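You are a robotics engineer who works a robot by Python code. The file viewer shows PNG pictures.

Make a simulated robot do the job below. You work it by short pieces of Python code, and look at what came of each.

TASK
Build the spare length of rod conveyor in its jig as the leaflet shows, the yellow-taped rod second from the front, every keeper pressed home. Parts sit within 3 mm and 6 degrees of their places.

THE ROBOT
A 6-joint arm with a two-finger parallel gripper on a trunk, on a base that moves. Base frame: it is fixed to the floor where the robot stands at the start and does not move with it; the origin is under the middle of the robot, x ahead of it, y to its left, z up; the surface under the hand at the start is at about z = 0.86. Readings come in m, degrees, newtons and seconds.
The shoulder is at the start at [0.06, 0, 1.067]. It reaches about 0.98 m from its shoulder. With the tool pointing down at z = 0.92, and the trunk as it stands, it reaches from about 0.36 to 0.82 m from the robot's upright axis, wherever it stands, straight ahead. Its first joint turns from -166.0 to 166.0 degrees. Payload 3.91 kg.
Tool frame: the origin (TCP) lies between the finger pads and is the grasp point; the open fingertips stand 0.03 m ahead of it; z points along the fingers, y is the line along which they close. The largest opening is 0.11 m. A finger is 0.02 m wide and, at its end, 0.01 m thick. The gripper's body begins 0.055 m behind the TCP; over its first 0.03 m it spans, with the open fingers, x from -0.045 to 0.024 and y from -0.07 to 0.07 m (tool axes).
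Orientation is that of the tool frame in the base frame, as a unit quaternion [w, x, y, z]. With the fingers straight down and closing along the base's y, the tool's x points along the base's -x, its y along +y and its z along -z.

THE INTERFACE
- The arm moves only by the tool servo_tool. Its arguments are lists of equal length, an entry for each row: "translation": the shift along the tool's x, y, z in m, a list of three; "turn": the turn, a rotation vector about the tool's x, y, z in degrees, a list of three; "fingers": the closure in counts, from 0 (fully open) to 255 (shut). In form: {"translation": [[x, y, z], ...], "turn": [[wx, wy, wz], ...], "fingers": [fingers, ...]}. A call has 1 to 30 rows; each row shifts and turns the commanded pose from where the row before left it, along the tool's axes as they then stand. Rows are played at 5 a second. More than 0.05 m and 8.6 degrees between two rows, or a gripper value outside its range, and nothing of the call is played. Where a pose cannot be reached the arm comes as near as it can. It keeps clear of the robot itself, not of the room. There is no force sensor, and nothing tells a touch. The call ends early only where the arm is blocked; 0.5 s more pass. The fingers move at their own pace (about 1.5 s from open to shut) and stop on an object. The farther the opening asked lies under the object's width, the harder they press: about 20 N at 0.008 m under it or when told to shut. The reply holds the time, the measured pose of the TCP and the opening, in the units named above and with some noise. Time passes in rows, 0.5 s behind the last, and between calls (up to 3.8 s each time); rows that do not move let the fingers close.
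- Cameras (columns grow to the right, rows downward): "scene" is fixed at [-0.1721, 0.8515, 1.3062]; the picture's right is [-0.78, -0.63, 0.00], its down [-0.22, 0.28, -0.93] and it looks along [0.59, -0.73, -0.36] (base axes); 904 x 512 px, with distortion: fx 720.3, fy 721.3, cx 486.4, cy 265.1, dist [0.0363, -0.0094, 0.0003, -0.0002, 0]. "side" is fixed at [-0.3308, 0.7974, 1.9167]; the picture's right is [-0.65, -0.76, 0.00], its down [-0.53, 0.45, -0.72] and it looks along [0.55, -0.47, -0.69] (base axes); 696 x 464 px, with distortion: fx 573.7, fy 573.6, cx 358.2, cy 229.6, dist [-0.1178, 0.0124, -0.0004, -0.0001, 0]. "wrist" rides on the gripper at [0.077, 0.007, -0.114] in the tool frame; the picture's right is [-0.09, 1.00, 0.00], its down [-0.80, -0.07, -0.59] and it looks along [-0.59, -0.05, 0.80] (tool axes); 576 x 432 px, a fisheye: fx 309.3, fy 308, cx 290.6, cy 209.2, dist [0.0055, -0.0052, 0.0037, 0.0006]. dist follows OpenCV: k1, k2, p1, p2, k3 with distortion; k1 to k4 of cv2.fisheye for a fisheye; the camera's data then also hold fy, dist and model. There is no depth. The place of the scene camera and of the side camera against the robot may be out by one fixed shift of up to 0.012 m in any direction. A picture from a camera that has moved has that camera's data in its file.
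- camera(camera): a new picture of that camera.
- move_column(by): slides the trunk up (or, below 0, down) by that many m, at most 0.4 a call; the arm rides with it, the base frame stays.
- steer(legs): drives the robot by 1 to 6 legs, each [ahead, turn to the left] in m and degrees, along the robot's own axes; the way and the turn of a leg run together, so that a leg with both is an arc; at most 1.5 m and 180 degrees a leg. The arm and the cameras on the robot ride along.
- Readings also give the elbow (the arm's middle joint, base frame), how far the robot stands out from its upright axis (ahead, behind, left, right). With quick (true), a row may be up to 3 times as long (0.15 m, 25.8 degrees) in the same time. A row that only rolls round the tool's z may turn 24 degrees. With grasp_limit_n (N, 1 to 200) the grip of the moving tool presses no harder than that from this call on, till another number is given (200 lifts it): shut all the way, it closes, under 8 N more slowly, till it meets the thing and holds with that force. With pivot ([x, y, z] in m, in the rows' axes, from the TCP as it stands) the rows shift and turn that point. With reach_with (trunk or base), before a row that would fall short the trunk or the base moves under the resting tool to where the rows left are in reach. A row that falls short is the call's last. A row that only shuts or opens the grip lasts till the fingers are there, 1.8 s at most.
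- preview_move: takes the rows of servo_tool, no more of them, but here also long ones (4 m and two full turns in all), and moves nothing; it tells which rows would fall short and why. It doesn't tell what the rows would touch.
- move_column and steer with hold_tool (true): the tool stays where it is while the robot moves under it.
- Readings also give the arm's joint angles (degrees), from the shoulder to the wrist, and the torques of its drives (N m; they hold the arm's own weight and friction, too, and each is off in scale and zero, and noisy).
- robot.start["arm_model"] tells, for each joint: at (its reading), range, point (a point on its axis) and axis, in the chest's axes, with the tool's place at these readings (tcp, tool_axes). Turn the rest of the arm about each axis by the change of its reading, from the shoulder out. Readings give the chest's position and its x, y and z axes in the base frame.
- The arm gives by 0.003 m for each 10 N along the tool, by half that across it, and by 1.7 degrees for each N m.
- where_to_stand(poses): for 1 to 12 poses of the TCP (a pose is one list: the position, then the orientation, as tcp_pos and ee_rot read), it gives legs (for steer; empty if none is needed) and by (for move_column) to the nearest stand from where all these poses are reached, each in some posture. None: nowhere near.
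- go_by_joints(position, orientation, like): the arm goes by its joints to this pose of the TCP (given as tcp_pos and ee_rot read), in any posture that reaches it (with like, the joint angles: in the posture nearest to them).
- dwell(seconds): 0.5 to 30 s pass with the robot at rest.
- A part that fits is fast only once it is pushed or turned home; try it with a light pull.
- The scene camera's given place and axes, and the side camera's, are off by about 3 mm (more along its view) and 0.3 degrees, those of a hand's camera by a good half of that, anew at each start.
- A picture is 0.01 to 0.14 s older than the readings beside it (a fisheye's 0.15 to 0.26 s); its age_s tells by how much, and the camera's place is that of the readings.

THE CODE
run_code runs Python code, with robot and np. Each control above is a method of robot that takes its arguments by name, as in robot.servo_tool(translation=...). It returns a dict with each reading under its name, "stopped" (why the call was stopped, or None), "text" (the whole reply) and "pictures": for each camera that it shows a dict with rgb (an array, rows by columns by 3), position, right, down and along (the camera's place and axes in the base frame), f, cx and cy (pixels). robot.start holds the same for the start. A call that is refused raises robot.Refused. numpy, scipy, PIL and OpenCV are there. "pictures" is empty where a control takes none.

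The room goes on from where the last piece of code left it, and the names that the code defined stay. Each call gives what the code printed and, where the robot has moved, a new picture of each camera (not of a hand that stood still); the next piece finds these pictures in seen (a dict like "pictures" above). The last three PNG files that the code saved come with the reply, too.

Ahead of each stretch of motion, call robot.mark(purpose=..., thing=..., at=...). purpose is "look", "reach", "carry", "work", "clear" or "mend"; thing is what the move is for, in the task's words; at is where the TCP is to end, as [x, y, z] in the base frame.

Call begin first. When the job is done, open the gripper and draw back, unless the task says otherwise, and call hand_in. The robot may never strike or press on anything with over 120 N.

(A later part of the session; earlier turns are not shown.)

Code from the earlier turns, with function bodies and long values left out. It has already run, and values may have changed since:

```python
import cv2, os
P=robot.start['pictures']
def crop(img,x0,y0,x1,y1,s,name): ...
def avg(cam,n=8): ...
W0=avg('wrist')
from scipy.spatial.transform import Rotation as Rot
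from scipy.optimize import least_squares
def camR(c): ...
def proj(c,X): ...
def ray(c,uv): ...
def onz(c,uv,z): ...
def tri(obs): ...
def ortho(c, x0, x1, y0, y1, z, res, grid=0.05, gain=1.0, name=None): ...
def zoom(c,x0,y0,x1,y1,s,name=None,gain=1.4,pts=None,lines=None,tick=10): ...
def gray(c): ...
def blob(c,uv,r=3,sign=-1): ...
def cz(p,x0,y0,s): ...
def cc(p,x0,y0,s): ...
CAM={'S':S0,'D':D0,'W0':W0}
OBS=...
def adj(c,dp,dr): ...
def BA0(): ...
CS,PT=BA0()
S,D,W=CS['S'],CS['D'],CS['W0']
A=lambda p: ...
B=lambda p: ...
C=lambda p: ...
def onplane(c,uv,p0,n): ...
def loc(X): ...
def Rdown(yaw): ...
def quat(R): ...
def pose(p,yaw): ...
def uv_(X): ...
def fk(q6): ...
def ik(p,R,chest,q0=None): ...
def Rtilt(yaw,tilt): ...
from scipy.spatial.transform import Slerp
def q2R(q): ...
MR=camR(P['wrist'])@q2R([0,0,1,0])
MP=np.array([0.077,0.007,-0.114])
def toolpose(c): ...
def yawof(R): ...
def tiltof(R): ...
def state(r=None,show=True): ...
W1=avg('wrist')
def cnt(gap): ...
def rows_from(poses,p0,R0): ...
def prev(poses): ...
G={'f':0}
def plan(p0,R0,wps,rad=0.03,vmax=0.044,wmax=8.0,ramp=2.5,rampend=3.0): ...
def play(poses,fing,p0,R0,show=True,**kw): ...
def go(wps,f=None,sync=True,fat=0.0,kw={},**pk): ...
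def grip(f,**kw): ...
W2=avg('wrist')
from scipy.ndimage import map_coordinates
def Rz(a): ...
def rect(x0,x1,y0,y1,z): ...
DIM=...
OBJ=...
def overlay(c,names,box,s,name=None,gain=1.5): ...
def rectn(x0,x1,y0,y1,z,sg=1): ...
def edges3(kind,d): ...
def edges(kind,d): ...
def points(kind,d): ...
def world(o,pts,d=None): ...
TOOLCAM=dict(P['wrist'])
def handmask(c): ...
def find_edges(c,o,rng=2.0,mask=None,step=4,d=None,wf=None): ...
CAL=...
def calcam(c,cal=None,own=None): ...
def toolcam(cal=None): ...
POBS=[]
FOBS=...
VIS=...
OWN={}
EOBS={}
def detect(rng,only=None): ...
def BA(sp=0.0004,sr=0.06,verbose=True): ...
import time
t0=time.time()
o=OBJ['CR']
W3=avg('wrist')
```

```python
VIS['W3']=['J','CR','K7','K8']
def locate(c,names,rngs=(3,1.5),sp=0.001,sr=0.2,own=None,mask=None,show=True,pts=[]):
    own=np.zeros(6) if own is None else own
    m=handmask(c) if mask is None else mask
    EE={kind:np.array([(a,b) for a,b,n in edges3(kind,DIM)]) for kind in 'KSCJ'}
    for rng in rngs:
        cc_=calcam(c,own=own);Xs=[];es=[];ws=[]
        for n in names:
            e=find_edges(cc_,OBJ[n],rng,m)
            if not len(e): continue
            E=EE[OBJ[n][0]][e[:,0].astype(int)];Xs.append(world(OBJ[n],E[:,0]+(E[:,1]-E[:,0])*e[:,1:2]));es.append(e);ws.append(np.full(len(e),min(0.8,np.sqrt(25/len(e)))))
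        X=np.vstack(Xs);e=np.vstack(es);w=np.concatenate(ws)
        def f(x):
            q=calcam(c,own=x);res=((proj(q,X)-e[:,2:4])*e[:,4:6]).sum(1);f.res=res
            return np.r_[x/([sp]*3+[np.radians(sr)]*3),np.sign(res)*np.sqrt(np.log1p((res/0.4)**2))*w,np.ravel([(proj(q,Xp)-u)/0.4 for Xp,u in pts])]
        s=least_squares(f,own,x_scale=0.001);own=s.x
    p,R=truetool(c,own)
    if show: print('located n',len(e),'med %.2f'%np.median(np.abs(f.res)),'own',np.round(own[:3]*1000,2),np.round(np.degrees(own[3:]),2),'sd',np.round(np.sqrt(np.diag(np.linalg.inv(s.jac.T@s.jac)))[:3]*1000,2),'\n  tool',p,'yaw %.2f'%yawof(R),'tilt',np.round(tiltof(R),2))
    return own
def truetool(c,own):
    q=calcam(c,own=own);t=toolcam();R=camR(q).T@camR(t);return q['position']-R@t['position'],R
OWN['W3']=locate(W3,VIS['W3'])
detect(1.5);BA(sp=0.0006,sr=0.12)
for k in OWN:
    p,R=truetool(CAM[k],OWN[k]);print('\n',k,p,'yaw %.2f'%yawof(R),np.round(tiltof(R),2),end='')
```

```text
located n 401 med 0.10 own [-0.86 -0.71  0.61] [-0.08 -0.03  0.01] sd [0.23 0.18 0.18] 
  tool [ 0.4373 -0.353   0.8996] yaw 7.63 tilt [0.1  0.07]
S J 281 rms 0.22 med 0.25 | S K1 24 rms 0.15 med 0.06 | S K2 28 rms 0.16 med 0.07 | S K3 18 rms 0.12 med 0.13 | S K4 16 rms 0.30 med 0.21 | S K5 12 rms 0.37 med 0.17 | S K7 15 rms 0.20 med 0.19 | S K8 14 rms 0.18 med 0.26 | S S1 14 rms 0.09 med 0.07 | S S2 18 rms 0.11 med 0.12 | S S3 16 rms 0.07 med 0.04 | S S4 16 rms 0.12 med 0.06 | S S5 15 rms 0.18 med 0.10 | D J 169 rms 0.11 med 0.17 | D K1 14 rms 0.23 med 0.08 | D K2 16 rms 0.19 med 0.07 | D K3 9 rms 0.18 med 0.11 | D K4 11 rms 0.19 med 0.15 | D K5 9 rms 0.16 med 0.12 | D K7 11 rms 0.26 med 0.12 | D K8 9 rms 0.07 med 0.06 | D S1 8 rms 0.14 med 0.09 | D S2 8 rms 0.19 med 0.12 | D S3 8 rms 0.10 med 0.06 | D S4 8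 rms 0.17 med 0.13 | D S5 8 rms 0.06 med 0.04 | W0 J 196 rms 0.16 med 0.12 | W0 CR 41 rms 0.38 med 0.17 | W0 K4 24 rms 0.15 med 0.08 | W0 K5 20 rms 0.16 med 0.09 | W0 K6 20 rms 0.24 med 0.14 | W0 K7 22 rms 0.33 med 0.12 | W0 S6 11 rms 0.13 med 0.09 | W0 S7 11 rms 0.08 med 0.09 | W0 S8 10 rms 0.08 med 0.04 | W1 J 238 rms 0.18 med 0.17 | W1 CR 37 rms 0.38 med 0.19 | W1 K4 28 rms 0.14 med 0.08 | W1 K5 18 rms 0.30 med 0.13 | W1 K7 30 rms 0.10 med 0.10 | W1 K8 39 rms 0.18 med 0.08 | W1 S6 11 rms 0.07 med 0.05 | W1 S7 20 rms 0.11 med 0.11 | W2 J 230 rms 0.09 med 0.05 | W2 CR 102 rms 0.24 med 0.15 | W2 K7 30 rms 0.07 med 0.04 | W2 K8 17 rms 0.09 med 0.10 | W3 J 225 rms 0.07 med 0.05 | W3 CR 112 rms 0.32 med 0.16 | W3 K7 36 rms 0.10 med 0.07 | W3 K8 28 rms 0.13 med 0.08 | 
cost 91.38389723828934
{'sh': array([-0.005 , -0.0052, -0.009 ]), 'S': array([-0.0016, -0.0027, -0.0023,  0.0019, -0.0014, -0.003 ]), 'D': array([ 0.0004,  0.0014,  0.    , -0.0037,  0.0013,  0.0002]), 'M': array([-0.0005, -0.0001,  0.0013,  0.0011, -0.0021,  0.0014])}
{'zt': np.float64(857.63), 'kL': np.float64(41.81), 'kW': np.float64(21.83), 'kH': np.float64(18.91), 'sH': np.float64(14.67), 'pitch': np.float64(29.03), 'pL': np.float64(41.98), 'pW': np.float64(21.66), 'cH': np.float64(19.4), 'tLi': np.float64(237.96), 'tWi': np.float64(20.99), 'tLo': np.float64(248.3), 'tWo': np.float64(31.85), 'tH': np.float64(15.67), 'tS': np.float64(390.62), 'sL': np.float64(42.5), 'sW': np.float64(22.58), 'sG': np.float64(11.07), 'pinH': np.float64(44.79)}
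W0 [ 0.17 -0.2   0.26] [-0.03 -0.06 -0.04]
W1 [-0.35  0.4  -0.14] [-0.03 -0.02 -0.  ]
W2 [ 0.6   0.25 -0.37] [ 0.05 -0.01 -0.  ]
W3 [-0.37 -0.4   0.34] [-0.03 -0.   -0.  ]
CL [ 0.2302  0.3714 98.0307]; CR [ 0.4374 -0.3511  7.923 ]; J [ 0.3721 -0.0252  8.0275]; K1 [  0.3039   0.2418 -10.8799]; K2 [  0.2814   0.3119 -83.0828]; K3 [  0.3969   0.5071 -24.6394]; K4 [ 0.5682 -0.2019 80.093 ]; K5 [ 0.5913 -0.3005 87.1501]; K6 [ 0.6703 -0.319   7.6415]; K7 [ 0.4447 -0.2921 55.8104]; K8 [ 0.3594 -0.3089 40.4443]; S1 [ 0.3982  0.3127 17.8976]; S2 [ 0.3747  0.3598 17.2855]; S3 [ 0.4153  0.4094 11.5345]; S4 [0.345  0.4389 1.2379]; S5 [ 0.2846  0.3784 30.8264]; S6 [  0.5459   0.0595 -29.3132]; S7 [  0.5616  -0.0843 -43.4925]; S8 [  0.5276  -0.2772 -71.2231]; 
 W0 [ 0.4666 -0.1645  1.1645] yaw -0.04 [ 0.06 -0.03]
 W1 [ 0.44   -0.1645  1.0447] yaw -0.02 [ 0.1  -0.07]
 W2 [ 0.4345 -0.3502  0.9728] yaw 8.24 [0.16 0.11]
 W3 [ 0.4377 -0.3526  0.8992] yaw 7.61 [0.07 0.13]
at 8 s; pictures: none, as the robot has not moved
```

```python
grip(cnt(0.010))
def jig(u,v,z): 
    o=OBJ['J'];return np.array([o[1],o[2],0])+Rz(o[3])@[u,v,z]
JY=OBJ['J'][3]
tR=jig(0,-DIM['tS']/2,0.906)
robot.mark(purpose='carry',thing='right chain',at=[float(x) for x in tR])
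p,R=state(show=False)
if G['r']['finger_gap']>0.016:
    go([(p+[0,0,0.05],R),(tR+[0,0,0.043],Rdown(JY)),(tR+[0,0,0.016],Rdown(JY))],rad=0.02,vmax=0.03)
W4=avg('wrist');W4['gap']=0.021;CAM['W4']=W4
overlay(calcam(W4),['J'],(170,0,420,250),5,'a.png')
S1=avg('scene',4);overlay(calcam(S1),['J'],(520,160,720,290),7,'b.png')
```

```text
t 9.2 stopped None tcp [0.4394, -0.3508, 0.899] gap 0.0218 
  q [40.9, 26.7, 0.0, 98.7, 0.1, 54.6, -48.6] tau [0.0, -14.56, 0.11, -10.48, -0.09, 0.18, -0.58] chest [-0.0263, 0.0, 0.9473]
  cam-derived [ 0.4384 -0.3522  0.8986] yaw 7.62 tilt [0.07 0.15]
t 11.6 stopped None tcp [0.399, -0.2151, 0.9217] gap 0.0218 
  q [30.2, 11.3, 0.0, 118.0, -0.6, 50.8, -38.0] tau [0.02, -11.48, 0.17, -11.86, 0.13, 0.35, -0.64] chest [-0.0262, -0.0002, 0.9473]
  cam-derived [ 0.3997 -0.2166  0.9219] yaw 8.14 tilt [-0.35 -0.2 ]
  rows 10 err mm [ 0.35  1.99 -0.08] deg [-0.2   0.35  0.11]
at 12 s; pictures: scene, wrist, side, a.png, b.png
```

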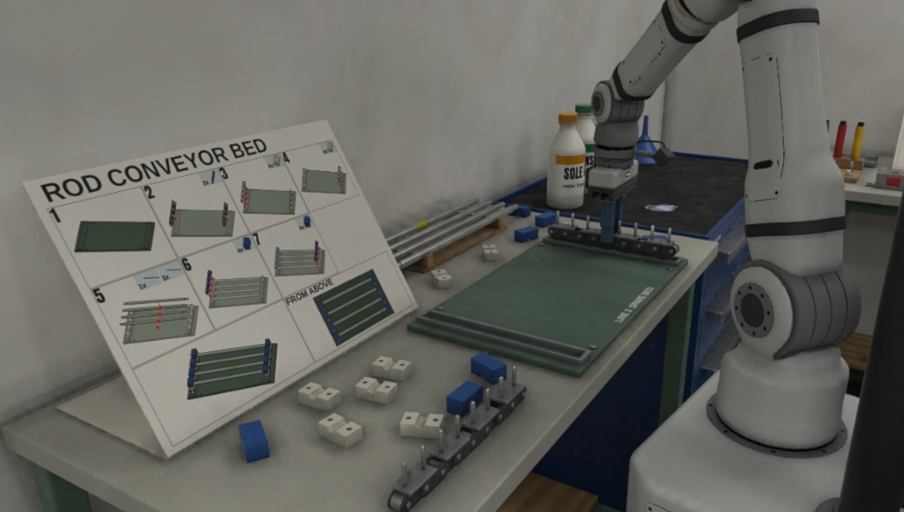

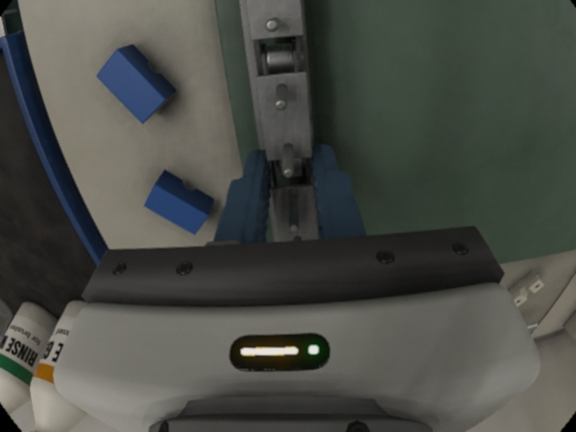

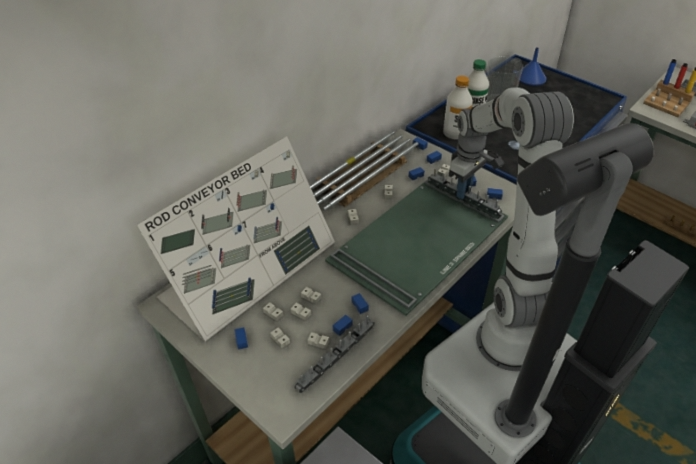

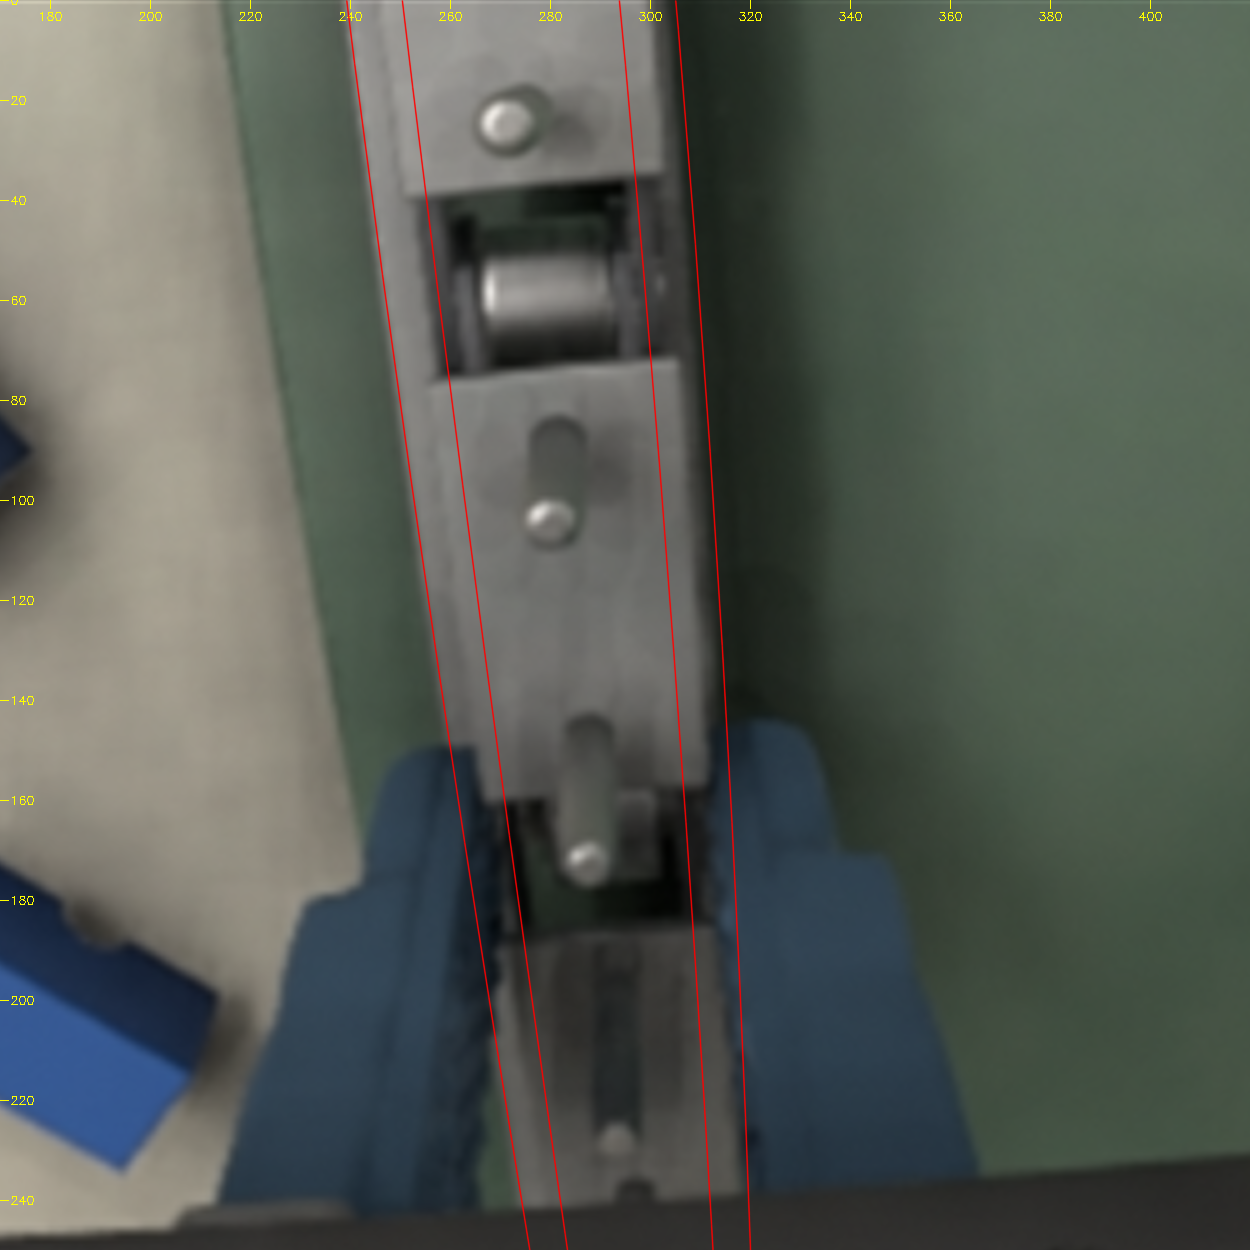

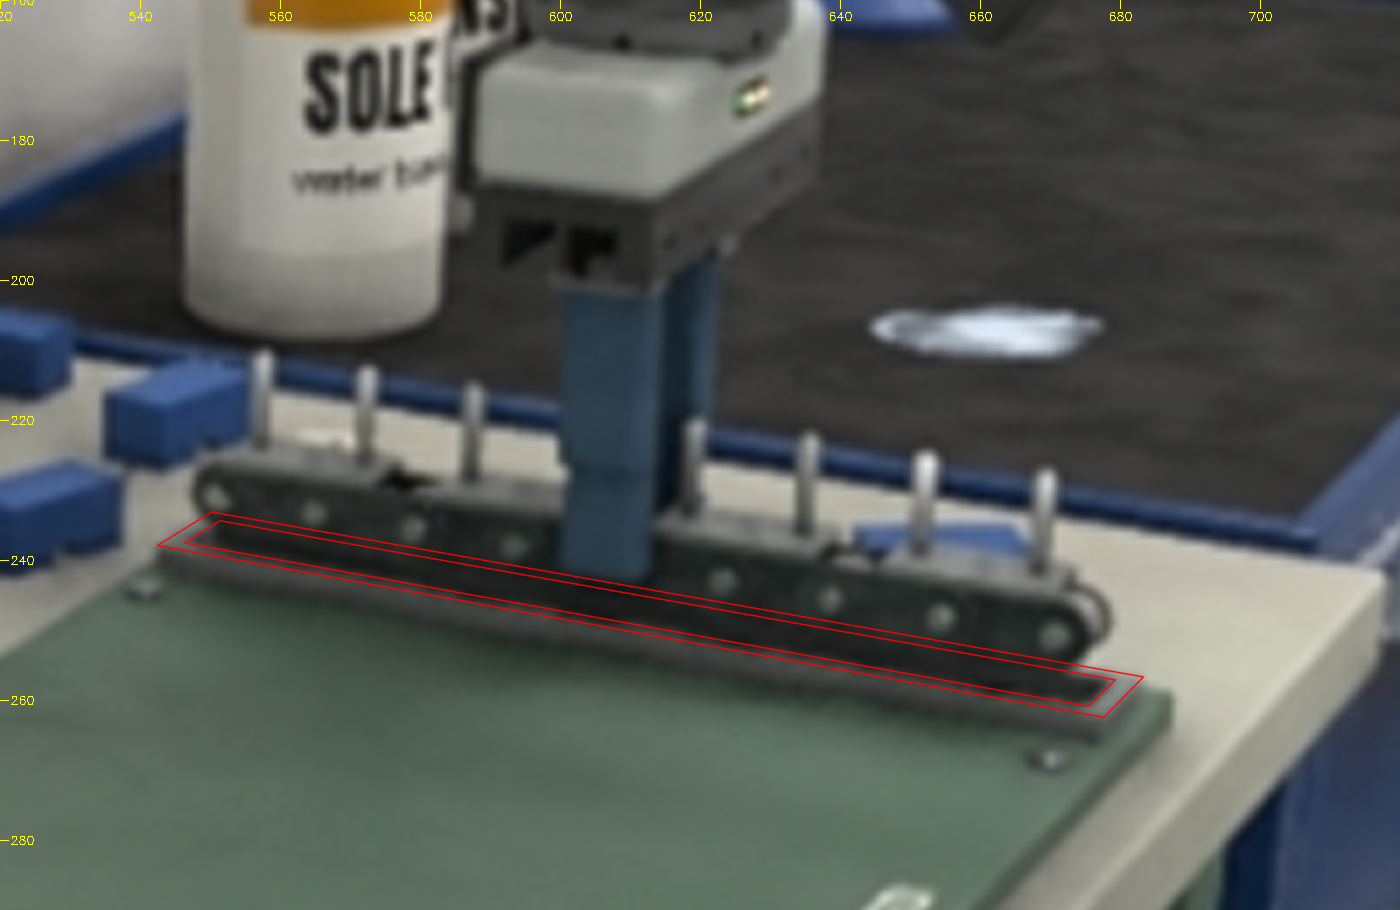

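```python
def objmask(c,o,lo,hi,wf=None,dil=3):
    m=np.zeros(c['rgb'].shape[:2],np.uint8);wf=wf or (lambda X:world(o,X))
    X=np.array([[x,y,z] for x in np.linspace(lo[0],hi[0],9) for y in (lo[1],hi[1]) for z in (lo[2],hi[2])])
    cv2.fillConvexPoly(m,cv2.convexHull(np.round(proj(c,wf(X))).astype(np.int32)),1)
    return cv2.dilate(m,np.ones((dil,dil),np.uint8))
def fitobj(c,kind,p0,R0,rngs=(4,2,1.5),sp=(.003,.003,.002),sr=(.3,.5,2),mask=None,pts=[],show=True,skip=()):
    m=handmask(c) if mask is None else mask
    EE=np.array([(a,b) for a,b,n in edges3(kind,DIM)]);x=np.zeros(6)
    def pr(x): return p0+R0@x[:3],R0@Rot.from_rotvec(x[3:]).as_matrix()
    for rng in rngs:
        p,R=pr(x);e=find_edges(c,[kind],rng,m,step=3,wf=lambda X:np.asarray(X)@R.T+p)
        e=e[~np.isin(e[:,0],skip)]
        E=EE[e[:,0].astype(int)];X=E[:,0]+(E[:,1]-E[:,0])*e[:,1:2]
        def f(x):
            p,R=pr(x);res=((proj(c,X@R.T+p)-e[:,2:4])*e[:,4:6]).sum(1);f.res=res
            f.pr=np.ravel([(proj(c,R@Xp+p)-u) for Xp,u in pts])
            return np.r_[x/np.r_[sp,np.radians(sr)],np.sign(res)*np.sqrt(np.log1p((res/0.5)**2))*min(0.8,np.sqrt(25/max(1,len(e)))),f.pr/0.35]
        s=least_squares(f,x,x_scale=0.001);x=s.x
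    f(x)
    if show: print('fit',kind,'n',len(e),'med %.2f'%np.median(np.abs(f.res)),'pts',np.round(f.pr,1),'d',np.round(x[:3]*1000,2),np.round(np.degrees(x[3:]),2))
    return pr(x)
def injig(p,R=None):
    o=OBJ['J'];q=Rz(o[3]).T@(p-[o[1],o[2],0])
    if R is None: return q
    return q,np.degrees(Rot.from_matrix(Rz(o[3]).T@R).as_rotvec())
def draw(c,items,box,s,name=None,gain=1.5,pts=None):
    L=[]
    for kind,p,R in items:
        for a,b in edges(kind,DIM): L.append(proj(c,np.linspace(a,b,12)@R.T+p))
    return zoom(c,*box,s,name,gain=gain,lines=L,tick=20,pts=pts)
p3,R3=truetool(W3,OWN['W3']);o=OBJ['CR']
hp=R3.T@(np.array([o[1],o[2],DIM['zt']])-p3);hR=R3.T@Rz(o[3]);print(hp);hp[1]=0
c=calcam(W4);p,R=truetool(W4,np.zeros(6))
m=handmask(W4)|objmask(c,None,(-.12,-.011,0),(.12,.011,.02),wf=lambda X:X@(R@hR).T+p+R@hp,dil=5)
OWN4=locate(W4,['J','K7','K8'],mask=m)
c=calcam(W4,own=OWN4);p,R=truetool(W4,OWN4)
pins=points('C',DIM)
pts=[(pins[i+1],cz(q,170,0,5)) for i,q in enumerate([(507,122),(550,520),(588,862),(616,1140)])]
pc,Rc=fitobj(c,'C',p+R@hp,R@hR,pts=pts)
print('chain in jig',injig(pc,Rc),'want v',-DIM['tS']/2,'in hand',R.T@(pc-p))
draw(c,[('C',pc,Rc),('J',world(OBJ['J'],[0,0,0]),Rz(JY))],(170,0,420,250),5,'a.png')
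draw(calcam(S1),[('C',pc,Rc)],(520,160,720,290),7,'b.png',pts=proj(calcam(S1),pins@Rc.T+pc))
```

```text
[0.0002 0.0015 0.0416]
located n 147 med 0.19 own [-0.7   0.26  0.66] [ 0.09 -0.05 -0.05] sd [0.43 0.43 0.33] 
  tool [ 0.3991 -0.2163  0.9227] yaw 8.09 tilt [-0.3  -0.11]
fit C n 111 med 0.23 pts [ 0.1 -0.   0.1 -0.2 -0.2  0.3  0.1 -0.2] d [-0.04 -0.05  1.28] [ 0.14 -0.23 -0.48]
chain in jig (array([-0.0004, -0.193 ,  0.8823]), array([-0.0391,  0.1658, -0.1044])) want v -0.19531149741863177 in hand [ 0.0003 -0.      0.0403]
at 12 s; pictures: a.png, b.png
```

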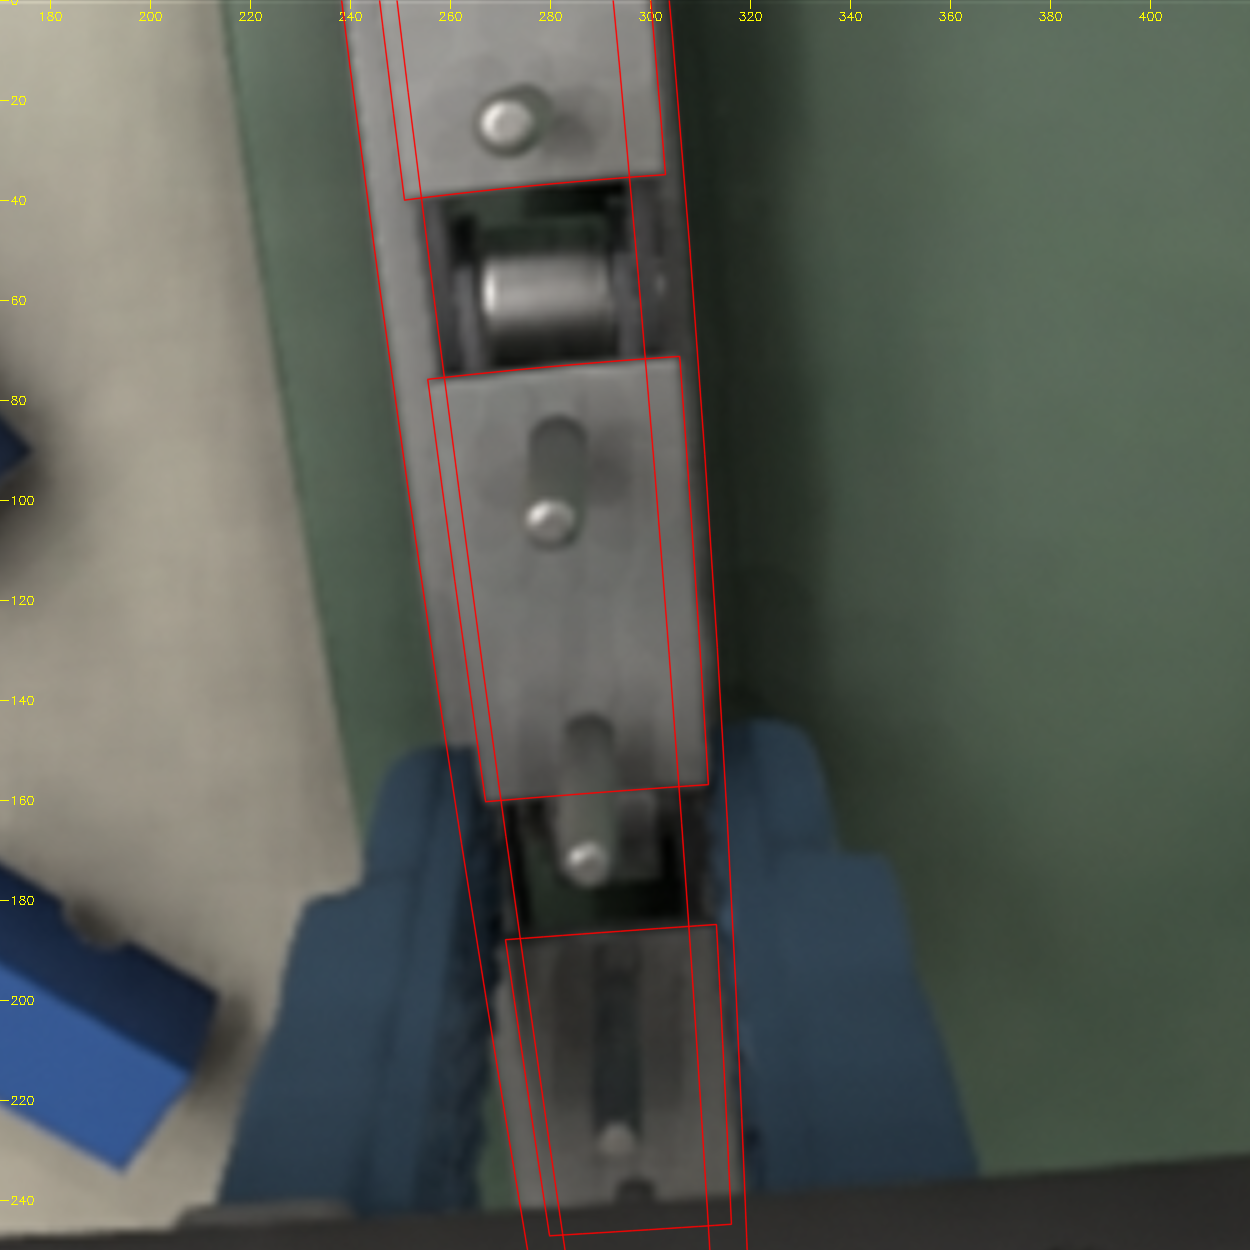

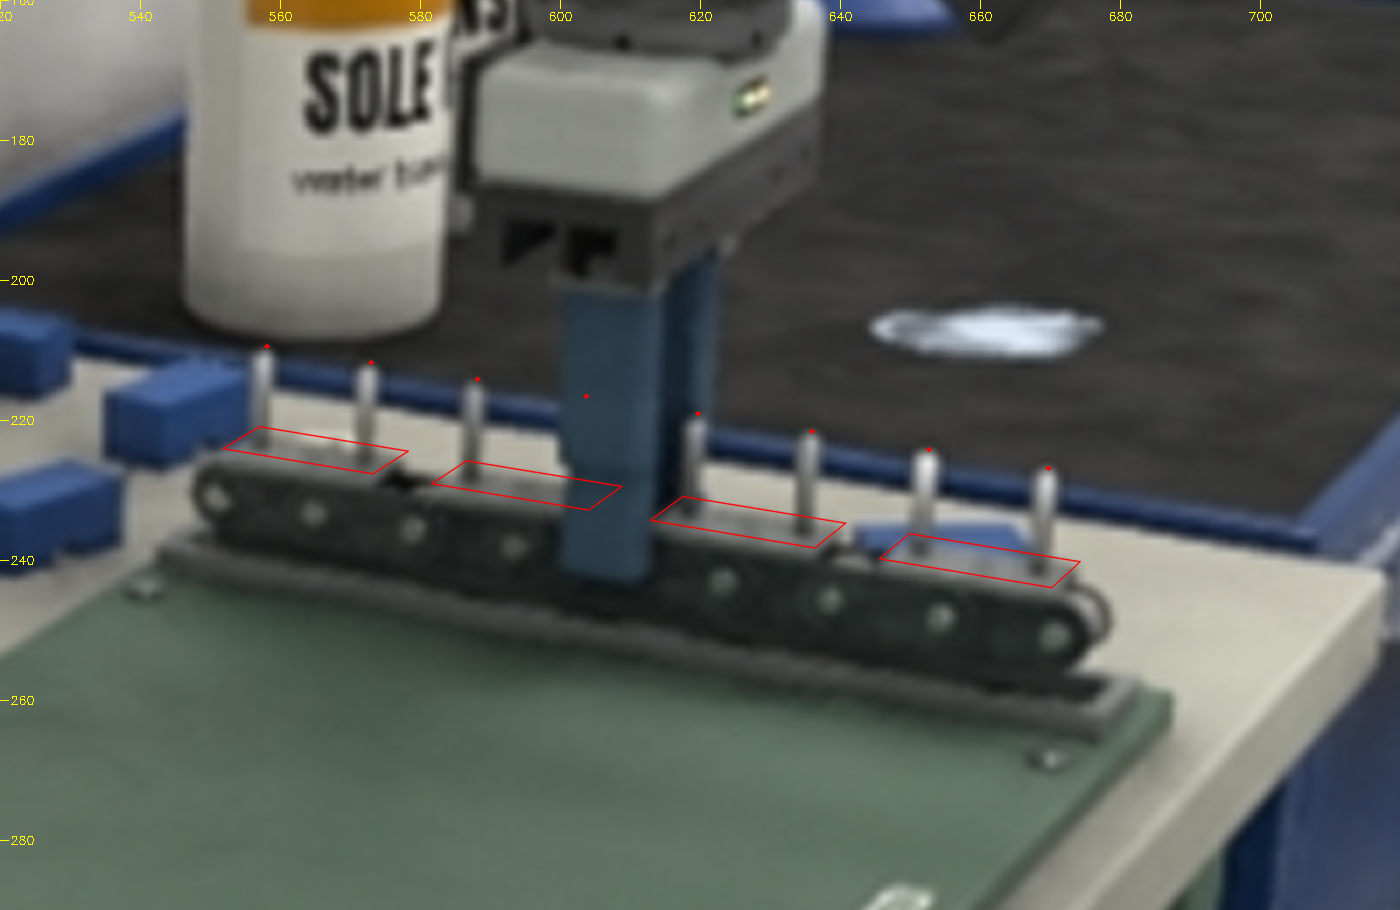

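```python
def nudge(dp,drot=(0,0,0),about=None,f=None,n=None,show=True,Rnow=None,**kw):
    # world-frame shift, and a world-frame rotation (deg) about a point; based on the measured hand pose
    p,R=state(show=False)
    if Rnow is not None: R=Rnow
    Q=Rot.from_rotvec(np.radians(drot)).as_matrix();a=p if about is None else np.asarray(about)
    p1=a+Q@(p-a)+dp;R1=Q@R
    n=n or max(2,int(np.ceil(np.linalg.norm(dp)/0.008)))
    sl=Slerp([0,1],Rot.from_matrix([R,R1]))
    poses=[(p+(p1-p)*t,sl([t]).as_matrix()[0]) for t in np.arange(1,n+1)/n]
    return play(poses,G['f'] if f is None else f,p,R,show=show,**kw)
RJ=Rz(JY)
nudge(RJ@[0.0004,-0.0023,-0.006],RJ@[0,-0.1,0.1],about=pc)
def chainmeasure(refs,hp,hR,pinuv,sgn):
    Wc=avg('wrist',6);Wc['gap']=0.021
    c=calcam(Wc);p,R=truetool(Wc,np.zeros(6))
    m=handmask(Wc)|objmask(c,None,(-.12,-.011,0),(.12,.011,.02),wf=lambda X:X@(R@hR).T+p+R@hp,dil=5)
    own=locate(Wc,refs,mask=m);c=calcam(Wc,own=own);p,R=truetool(Wc,own)
    pc,Rc=fitobj(c,'C',p+R@hp,R@hR,pts=pinuv,rngs=(2,1.5))
    q,a=injig(pc,Rc);print('chain in jig',(q-[0,sgn*DIM['tS']/2,0])*1000,a,'in hand',R.T@(pc-p))
    draw(c,[('C',pc,Rc),('J',world(OBJ['J'],[0,0,0]),Rz(JY))],(170,0,420,250),5,'a.png')
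    return pc,Rc,Wc,own
hp=R.T@(pc-p);hR=R.T@Rc
pc,Rc,W5,own5=chainmeasure(['J','K7','K8'],hp,hR,pts,-1)
```

```text
t 12.5 stopped None tcp [0.4005, -0.2179, 0.9157] gap 0.0218 
  q [30.5, 12.0, 0.0, 118.2, -0.6, 49.9, -38.2] tau [-0.55, -11.41, 0.04, -11.31, 0.02, 0.19, -0.54] chest [-0.0263, -0.0001, 0.9473]
  cam-derived [ 0.4005 -0.2183  0.915 ] yaw 8.06 tilt [-0.43 -0.3 ]
  rows 2 err mm [ 0.1   0.52 -0.91] deg [-0.12  0.18 -0.18]
located n 148 med 0.17 own [-1.18 -0.14  0.98] [-0.02 -0.08 -0.1 ] sd [0.4  0.44 0.28] 
  tool [ 0.3995 -0.2186  0.9161] yaw 7.96 tilt [-0.35 -0.32]
fit C n 100 med 0.19 pts [ 0.1  0.   0.  -0.2 -0.2  0.3  0.1 -0.2] d [ 0.06  0.02 -0.02] [ 0.05 -0.07 -0.  ]
chain in jig [ -0.3882  -0.2533 875.7353] [-0.1943  0.1772 -0.2358] in hand [ 0.0002 -0.      0.0404]
at 12 s; pictures: scene, wrist, side, a.png
```

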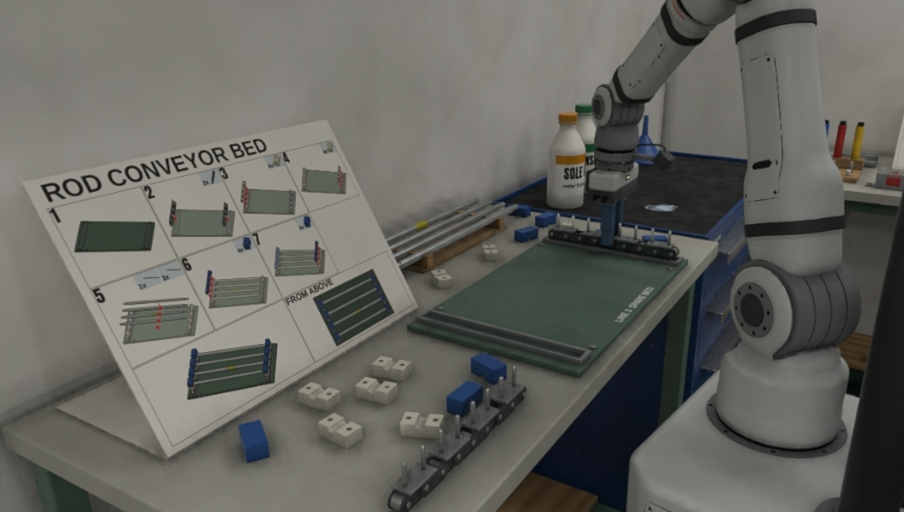

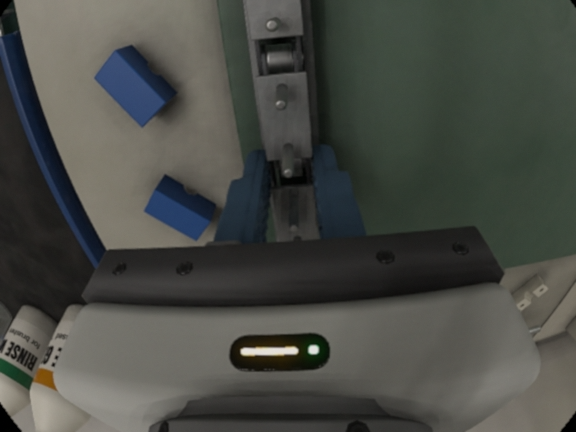

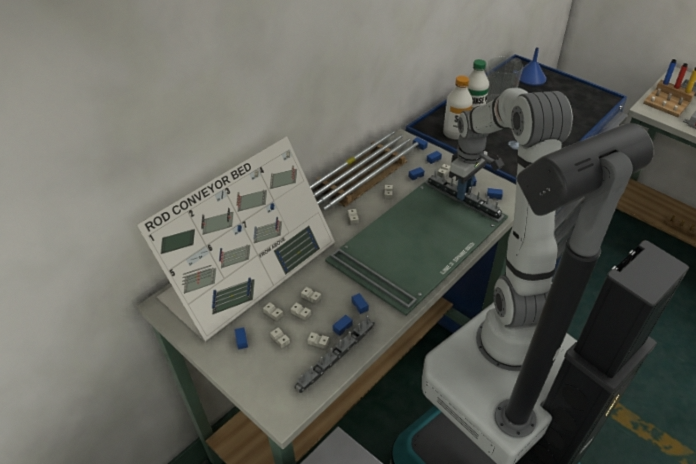

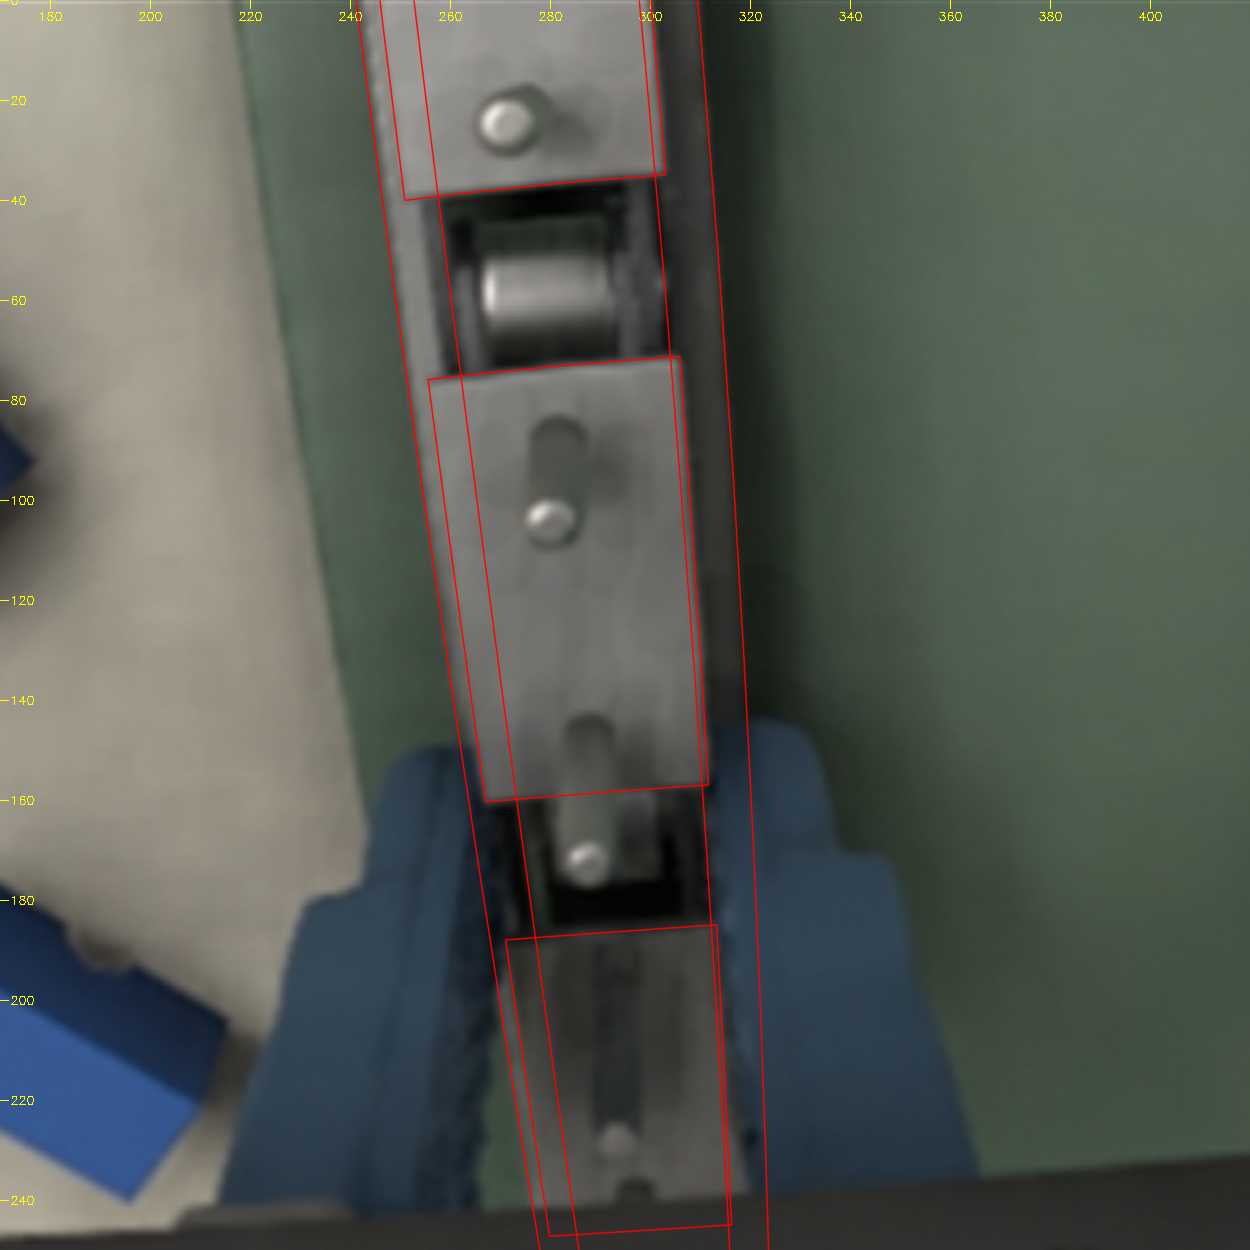

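```python
nudge(RJ@[0.0003,0.0002,-0.0103],RJ@[0.1,-0.1,0.24],about=pc,n=4)
pc,Rc,W6,own6=chainmeasure(['J','K7','K8'],hp,hR,pts,-1)
S1=avg('scene',4);draw(calcam(S1),[('C',pc,Rc)],(520,160,720,290),7,'b.png',pts=proj(calcam(S1),pins@Rc.T+pc))
```

```text
t 13.4 stopped None tcp [0.4012, -0.2183, 0.9085] gap 0.0218 
  q [30.8, 12.9, 0.0, 118.4, 0.1, 48.9, -39.0] tau [1.82, -8.16, 0.17, -9.65, -1.06, -0.22, -1.04] chest [-0.0262, 0.0007, 0.9475]
  cam-derived [ 0.3998 -0.2197  0.9091] yaw 8.06 tilt [-0.13  0.11]
  rows 4 err mm [-0.91 -1.55  4.42] deg [ 0.3  -0.21 -0.24]
located n 148 med 0.21 own [ 0.35  0.26 -0.43] [ 0.13 -0.07 -0.07] sd [0.37 0.43 0.27] 
  tool [ 0.4003 -0.2193  0.9088] yaw 7.99 tilt [-0.06  0.24]
fit C n 109 med 0.16 pts [ 0.2 -0.   0.  -0.2 -0.2  0.3  0.  -0.2] d [ 0.06 -0.02  0.03] [ 0.04 -0.08 -0.05]
chain in jig [  0.5622  -0.6891 868.4888] [ 0.3068 -0.193  -0.2565] in hand [ 0.0002 -0.0001  0.0403]
at 13 s; pictures: scene, wrist, side, a.png, b.png
```

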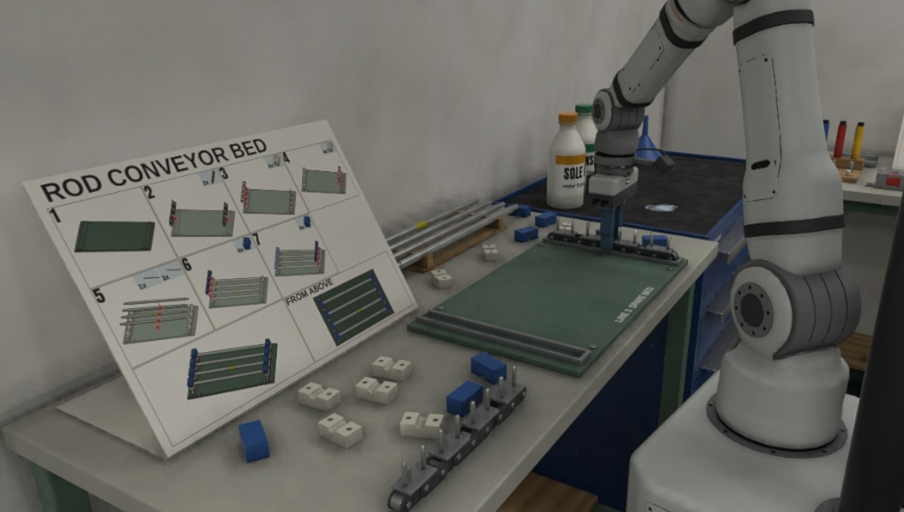

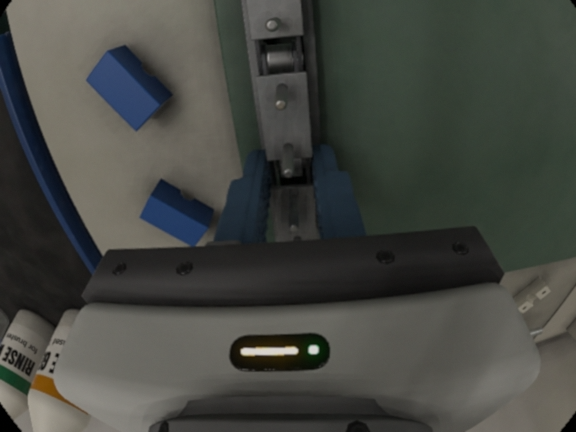

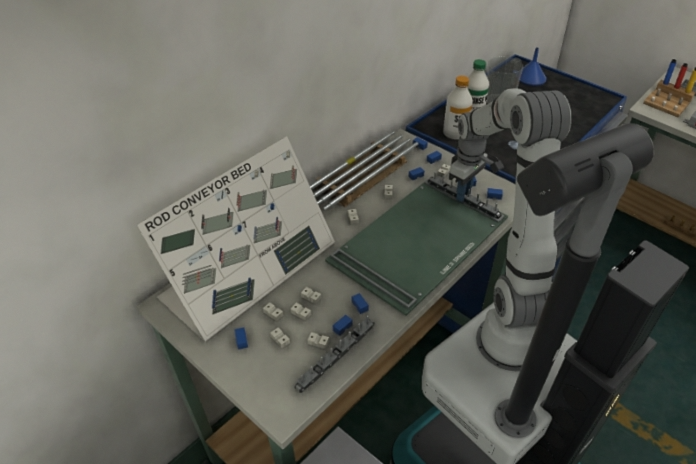

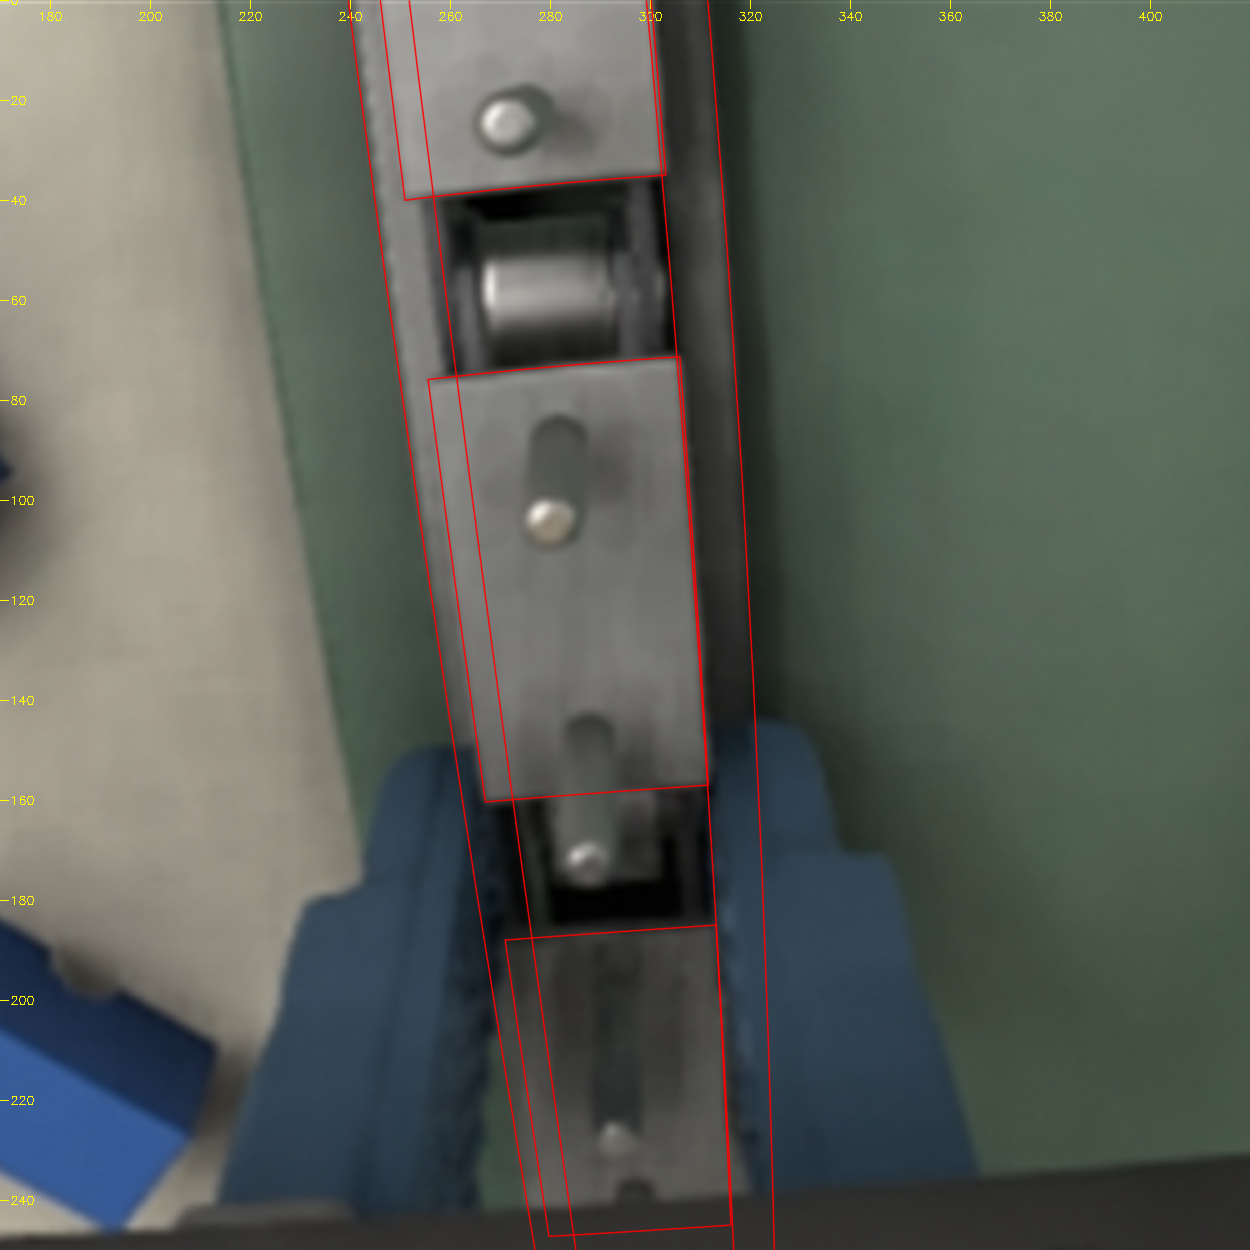

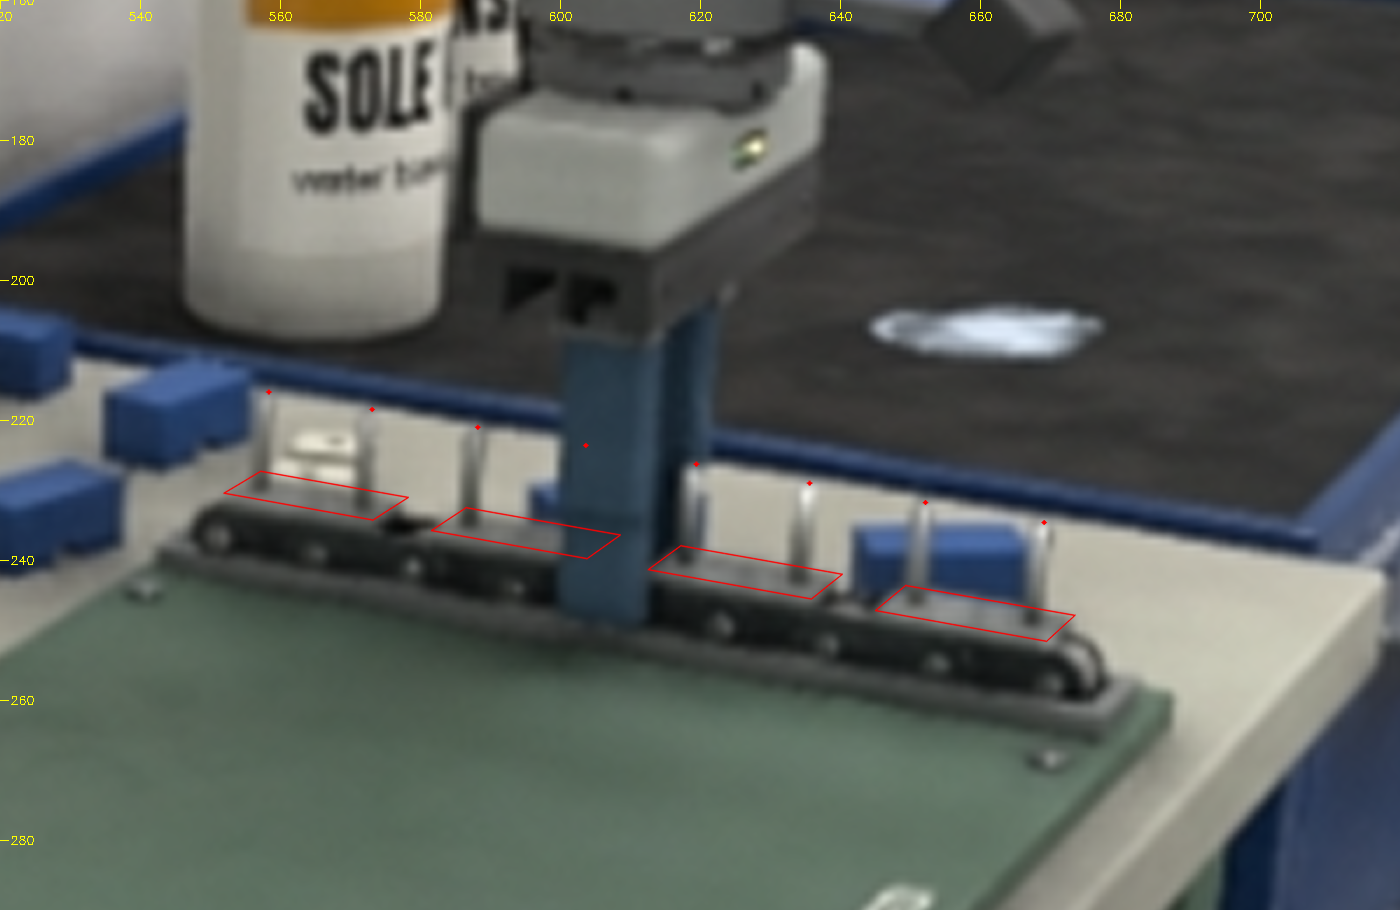

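```python
nudge(RJ@[0.0005,-0.0008,-0.002],RJ@[0.3,-0.2,-0.25],about=pc,n=2)
pc,Rc,W7,own7=chainmeasure(['J','K7','K8'],hp,hR,pts,-1)
```

```text
t 14.2 stopped None tcp [0.4012, -0.2183, 0.9085] gap 0.0218 
  q [30.8, 13.0, 0.0, 118.3, 0.2, 49.0, -39.0] tau [1.49, -6.72, 0.12, -9.82, -0.52, -0.91, -0.67] chest [-0.0278, 0.0016, 0.9464]
  cam-derived [ 0.4005 -0.219   0.9099] yaw 8.03 tilt [-0.1   0.35]
  rows 2 err mm [0.27 1.7  2.76] deg [-0.08  0.13  0.22]
located n 147 med 0.23 own [-0.28 -0.49 -0.91] [ 0.05 -0.02 -0.03] sd [0.38 0.43 0.27] 
  tool [ 0.4003 -0.2194  0.909 ] yaw 8.00 tilt [-0.08  0.4 ]
fit C n 111 med 0.18 pts [ 0.2 -0.   0.1 -0.2 -0.2  0.4  0.  -0.1] d [0.07 0.02 0.04] [ 0.08 -0.09 -0.05]
chain in jig [  0.5824  -0.6486 868.7051] [ 0.5085 -0.2071 -0.2419] in hand [ 0.0002 -0.      0.0403]
at 14 s; pictures: scene, wrist, side, a.png
```

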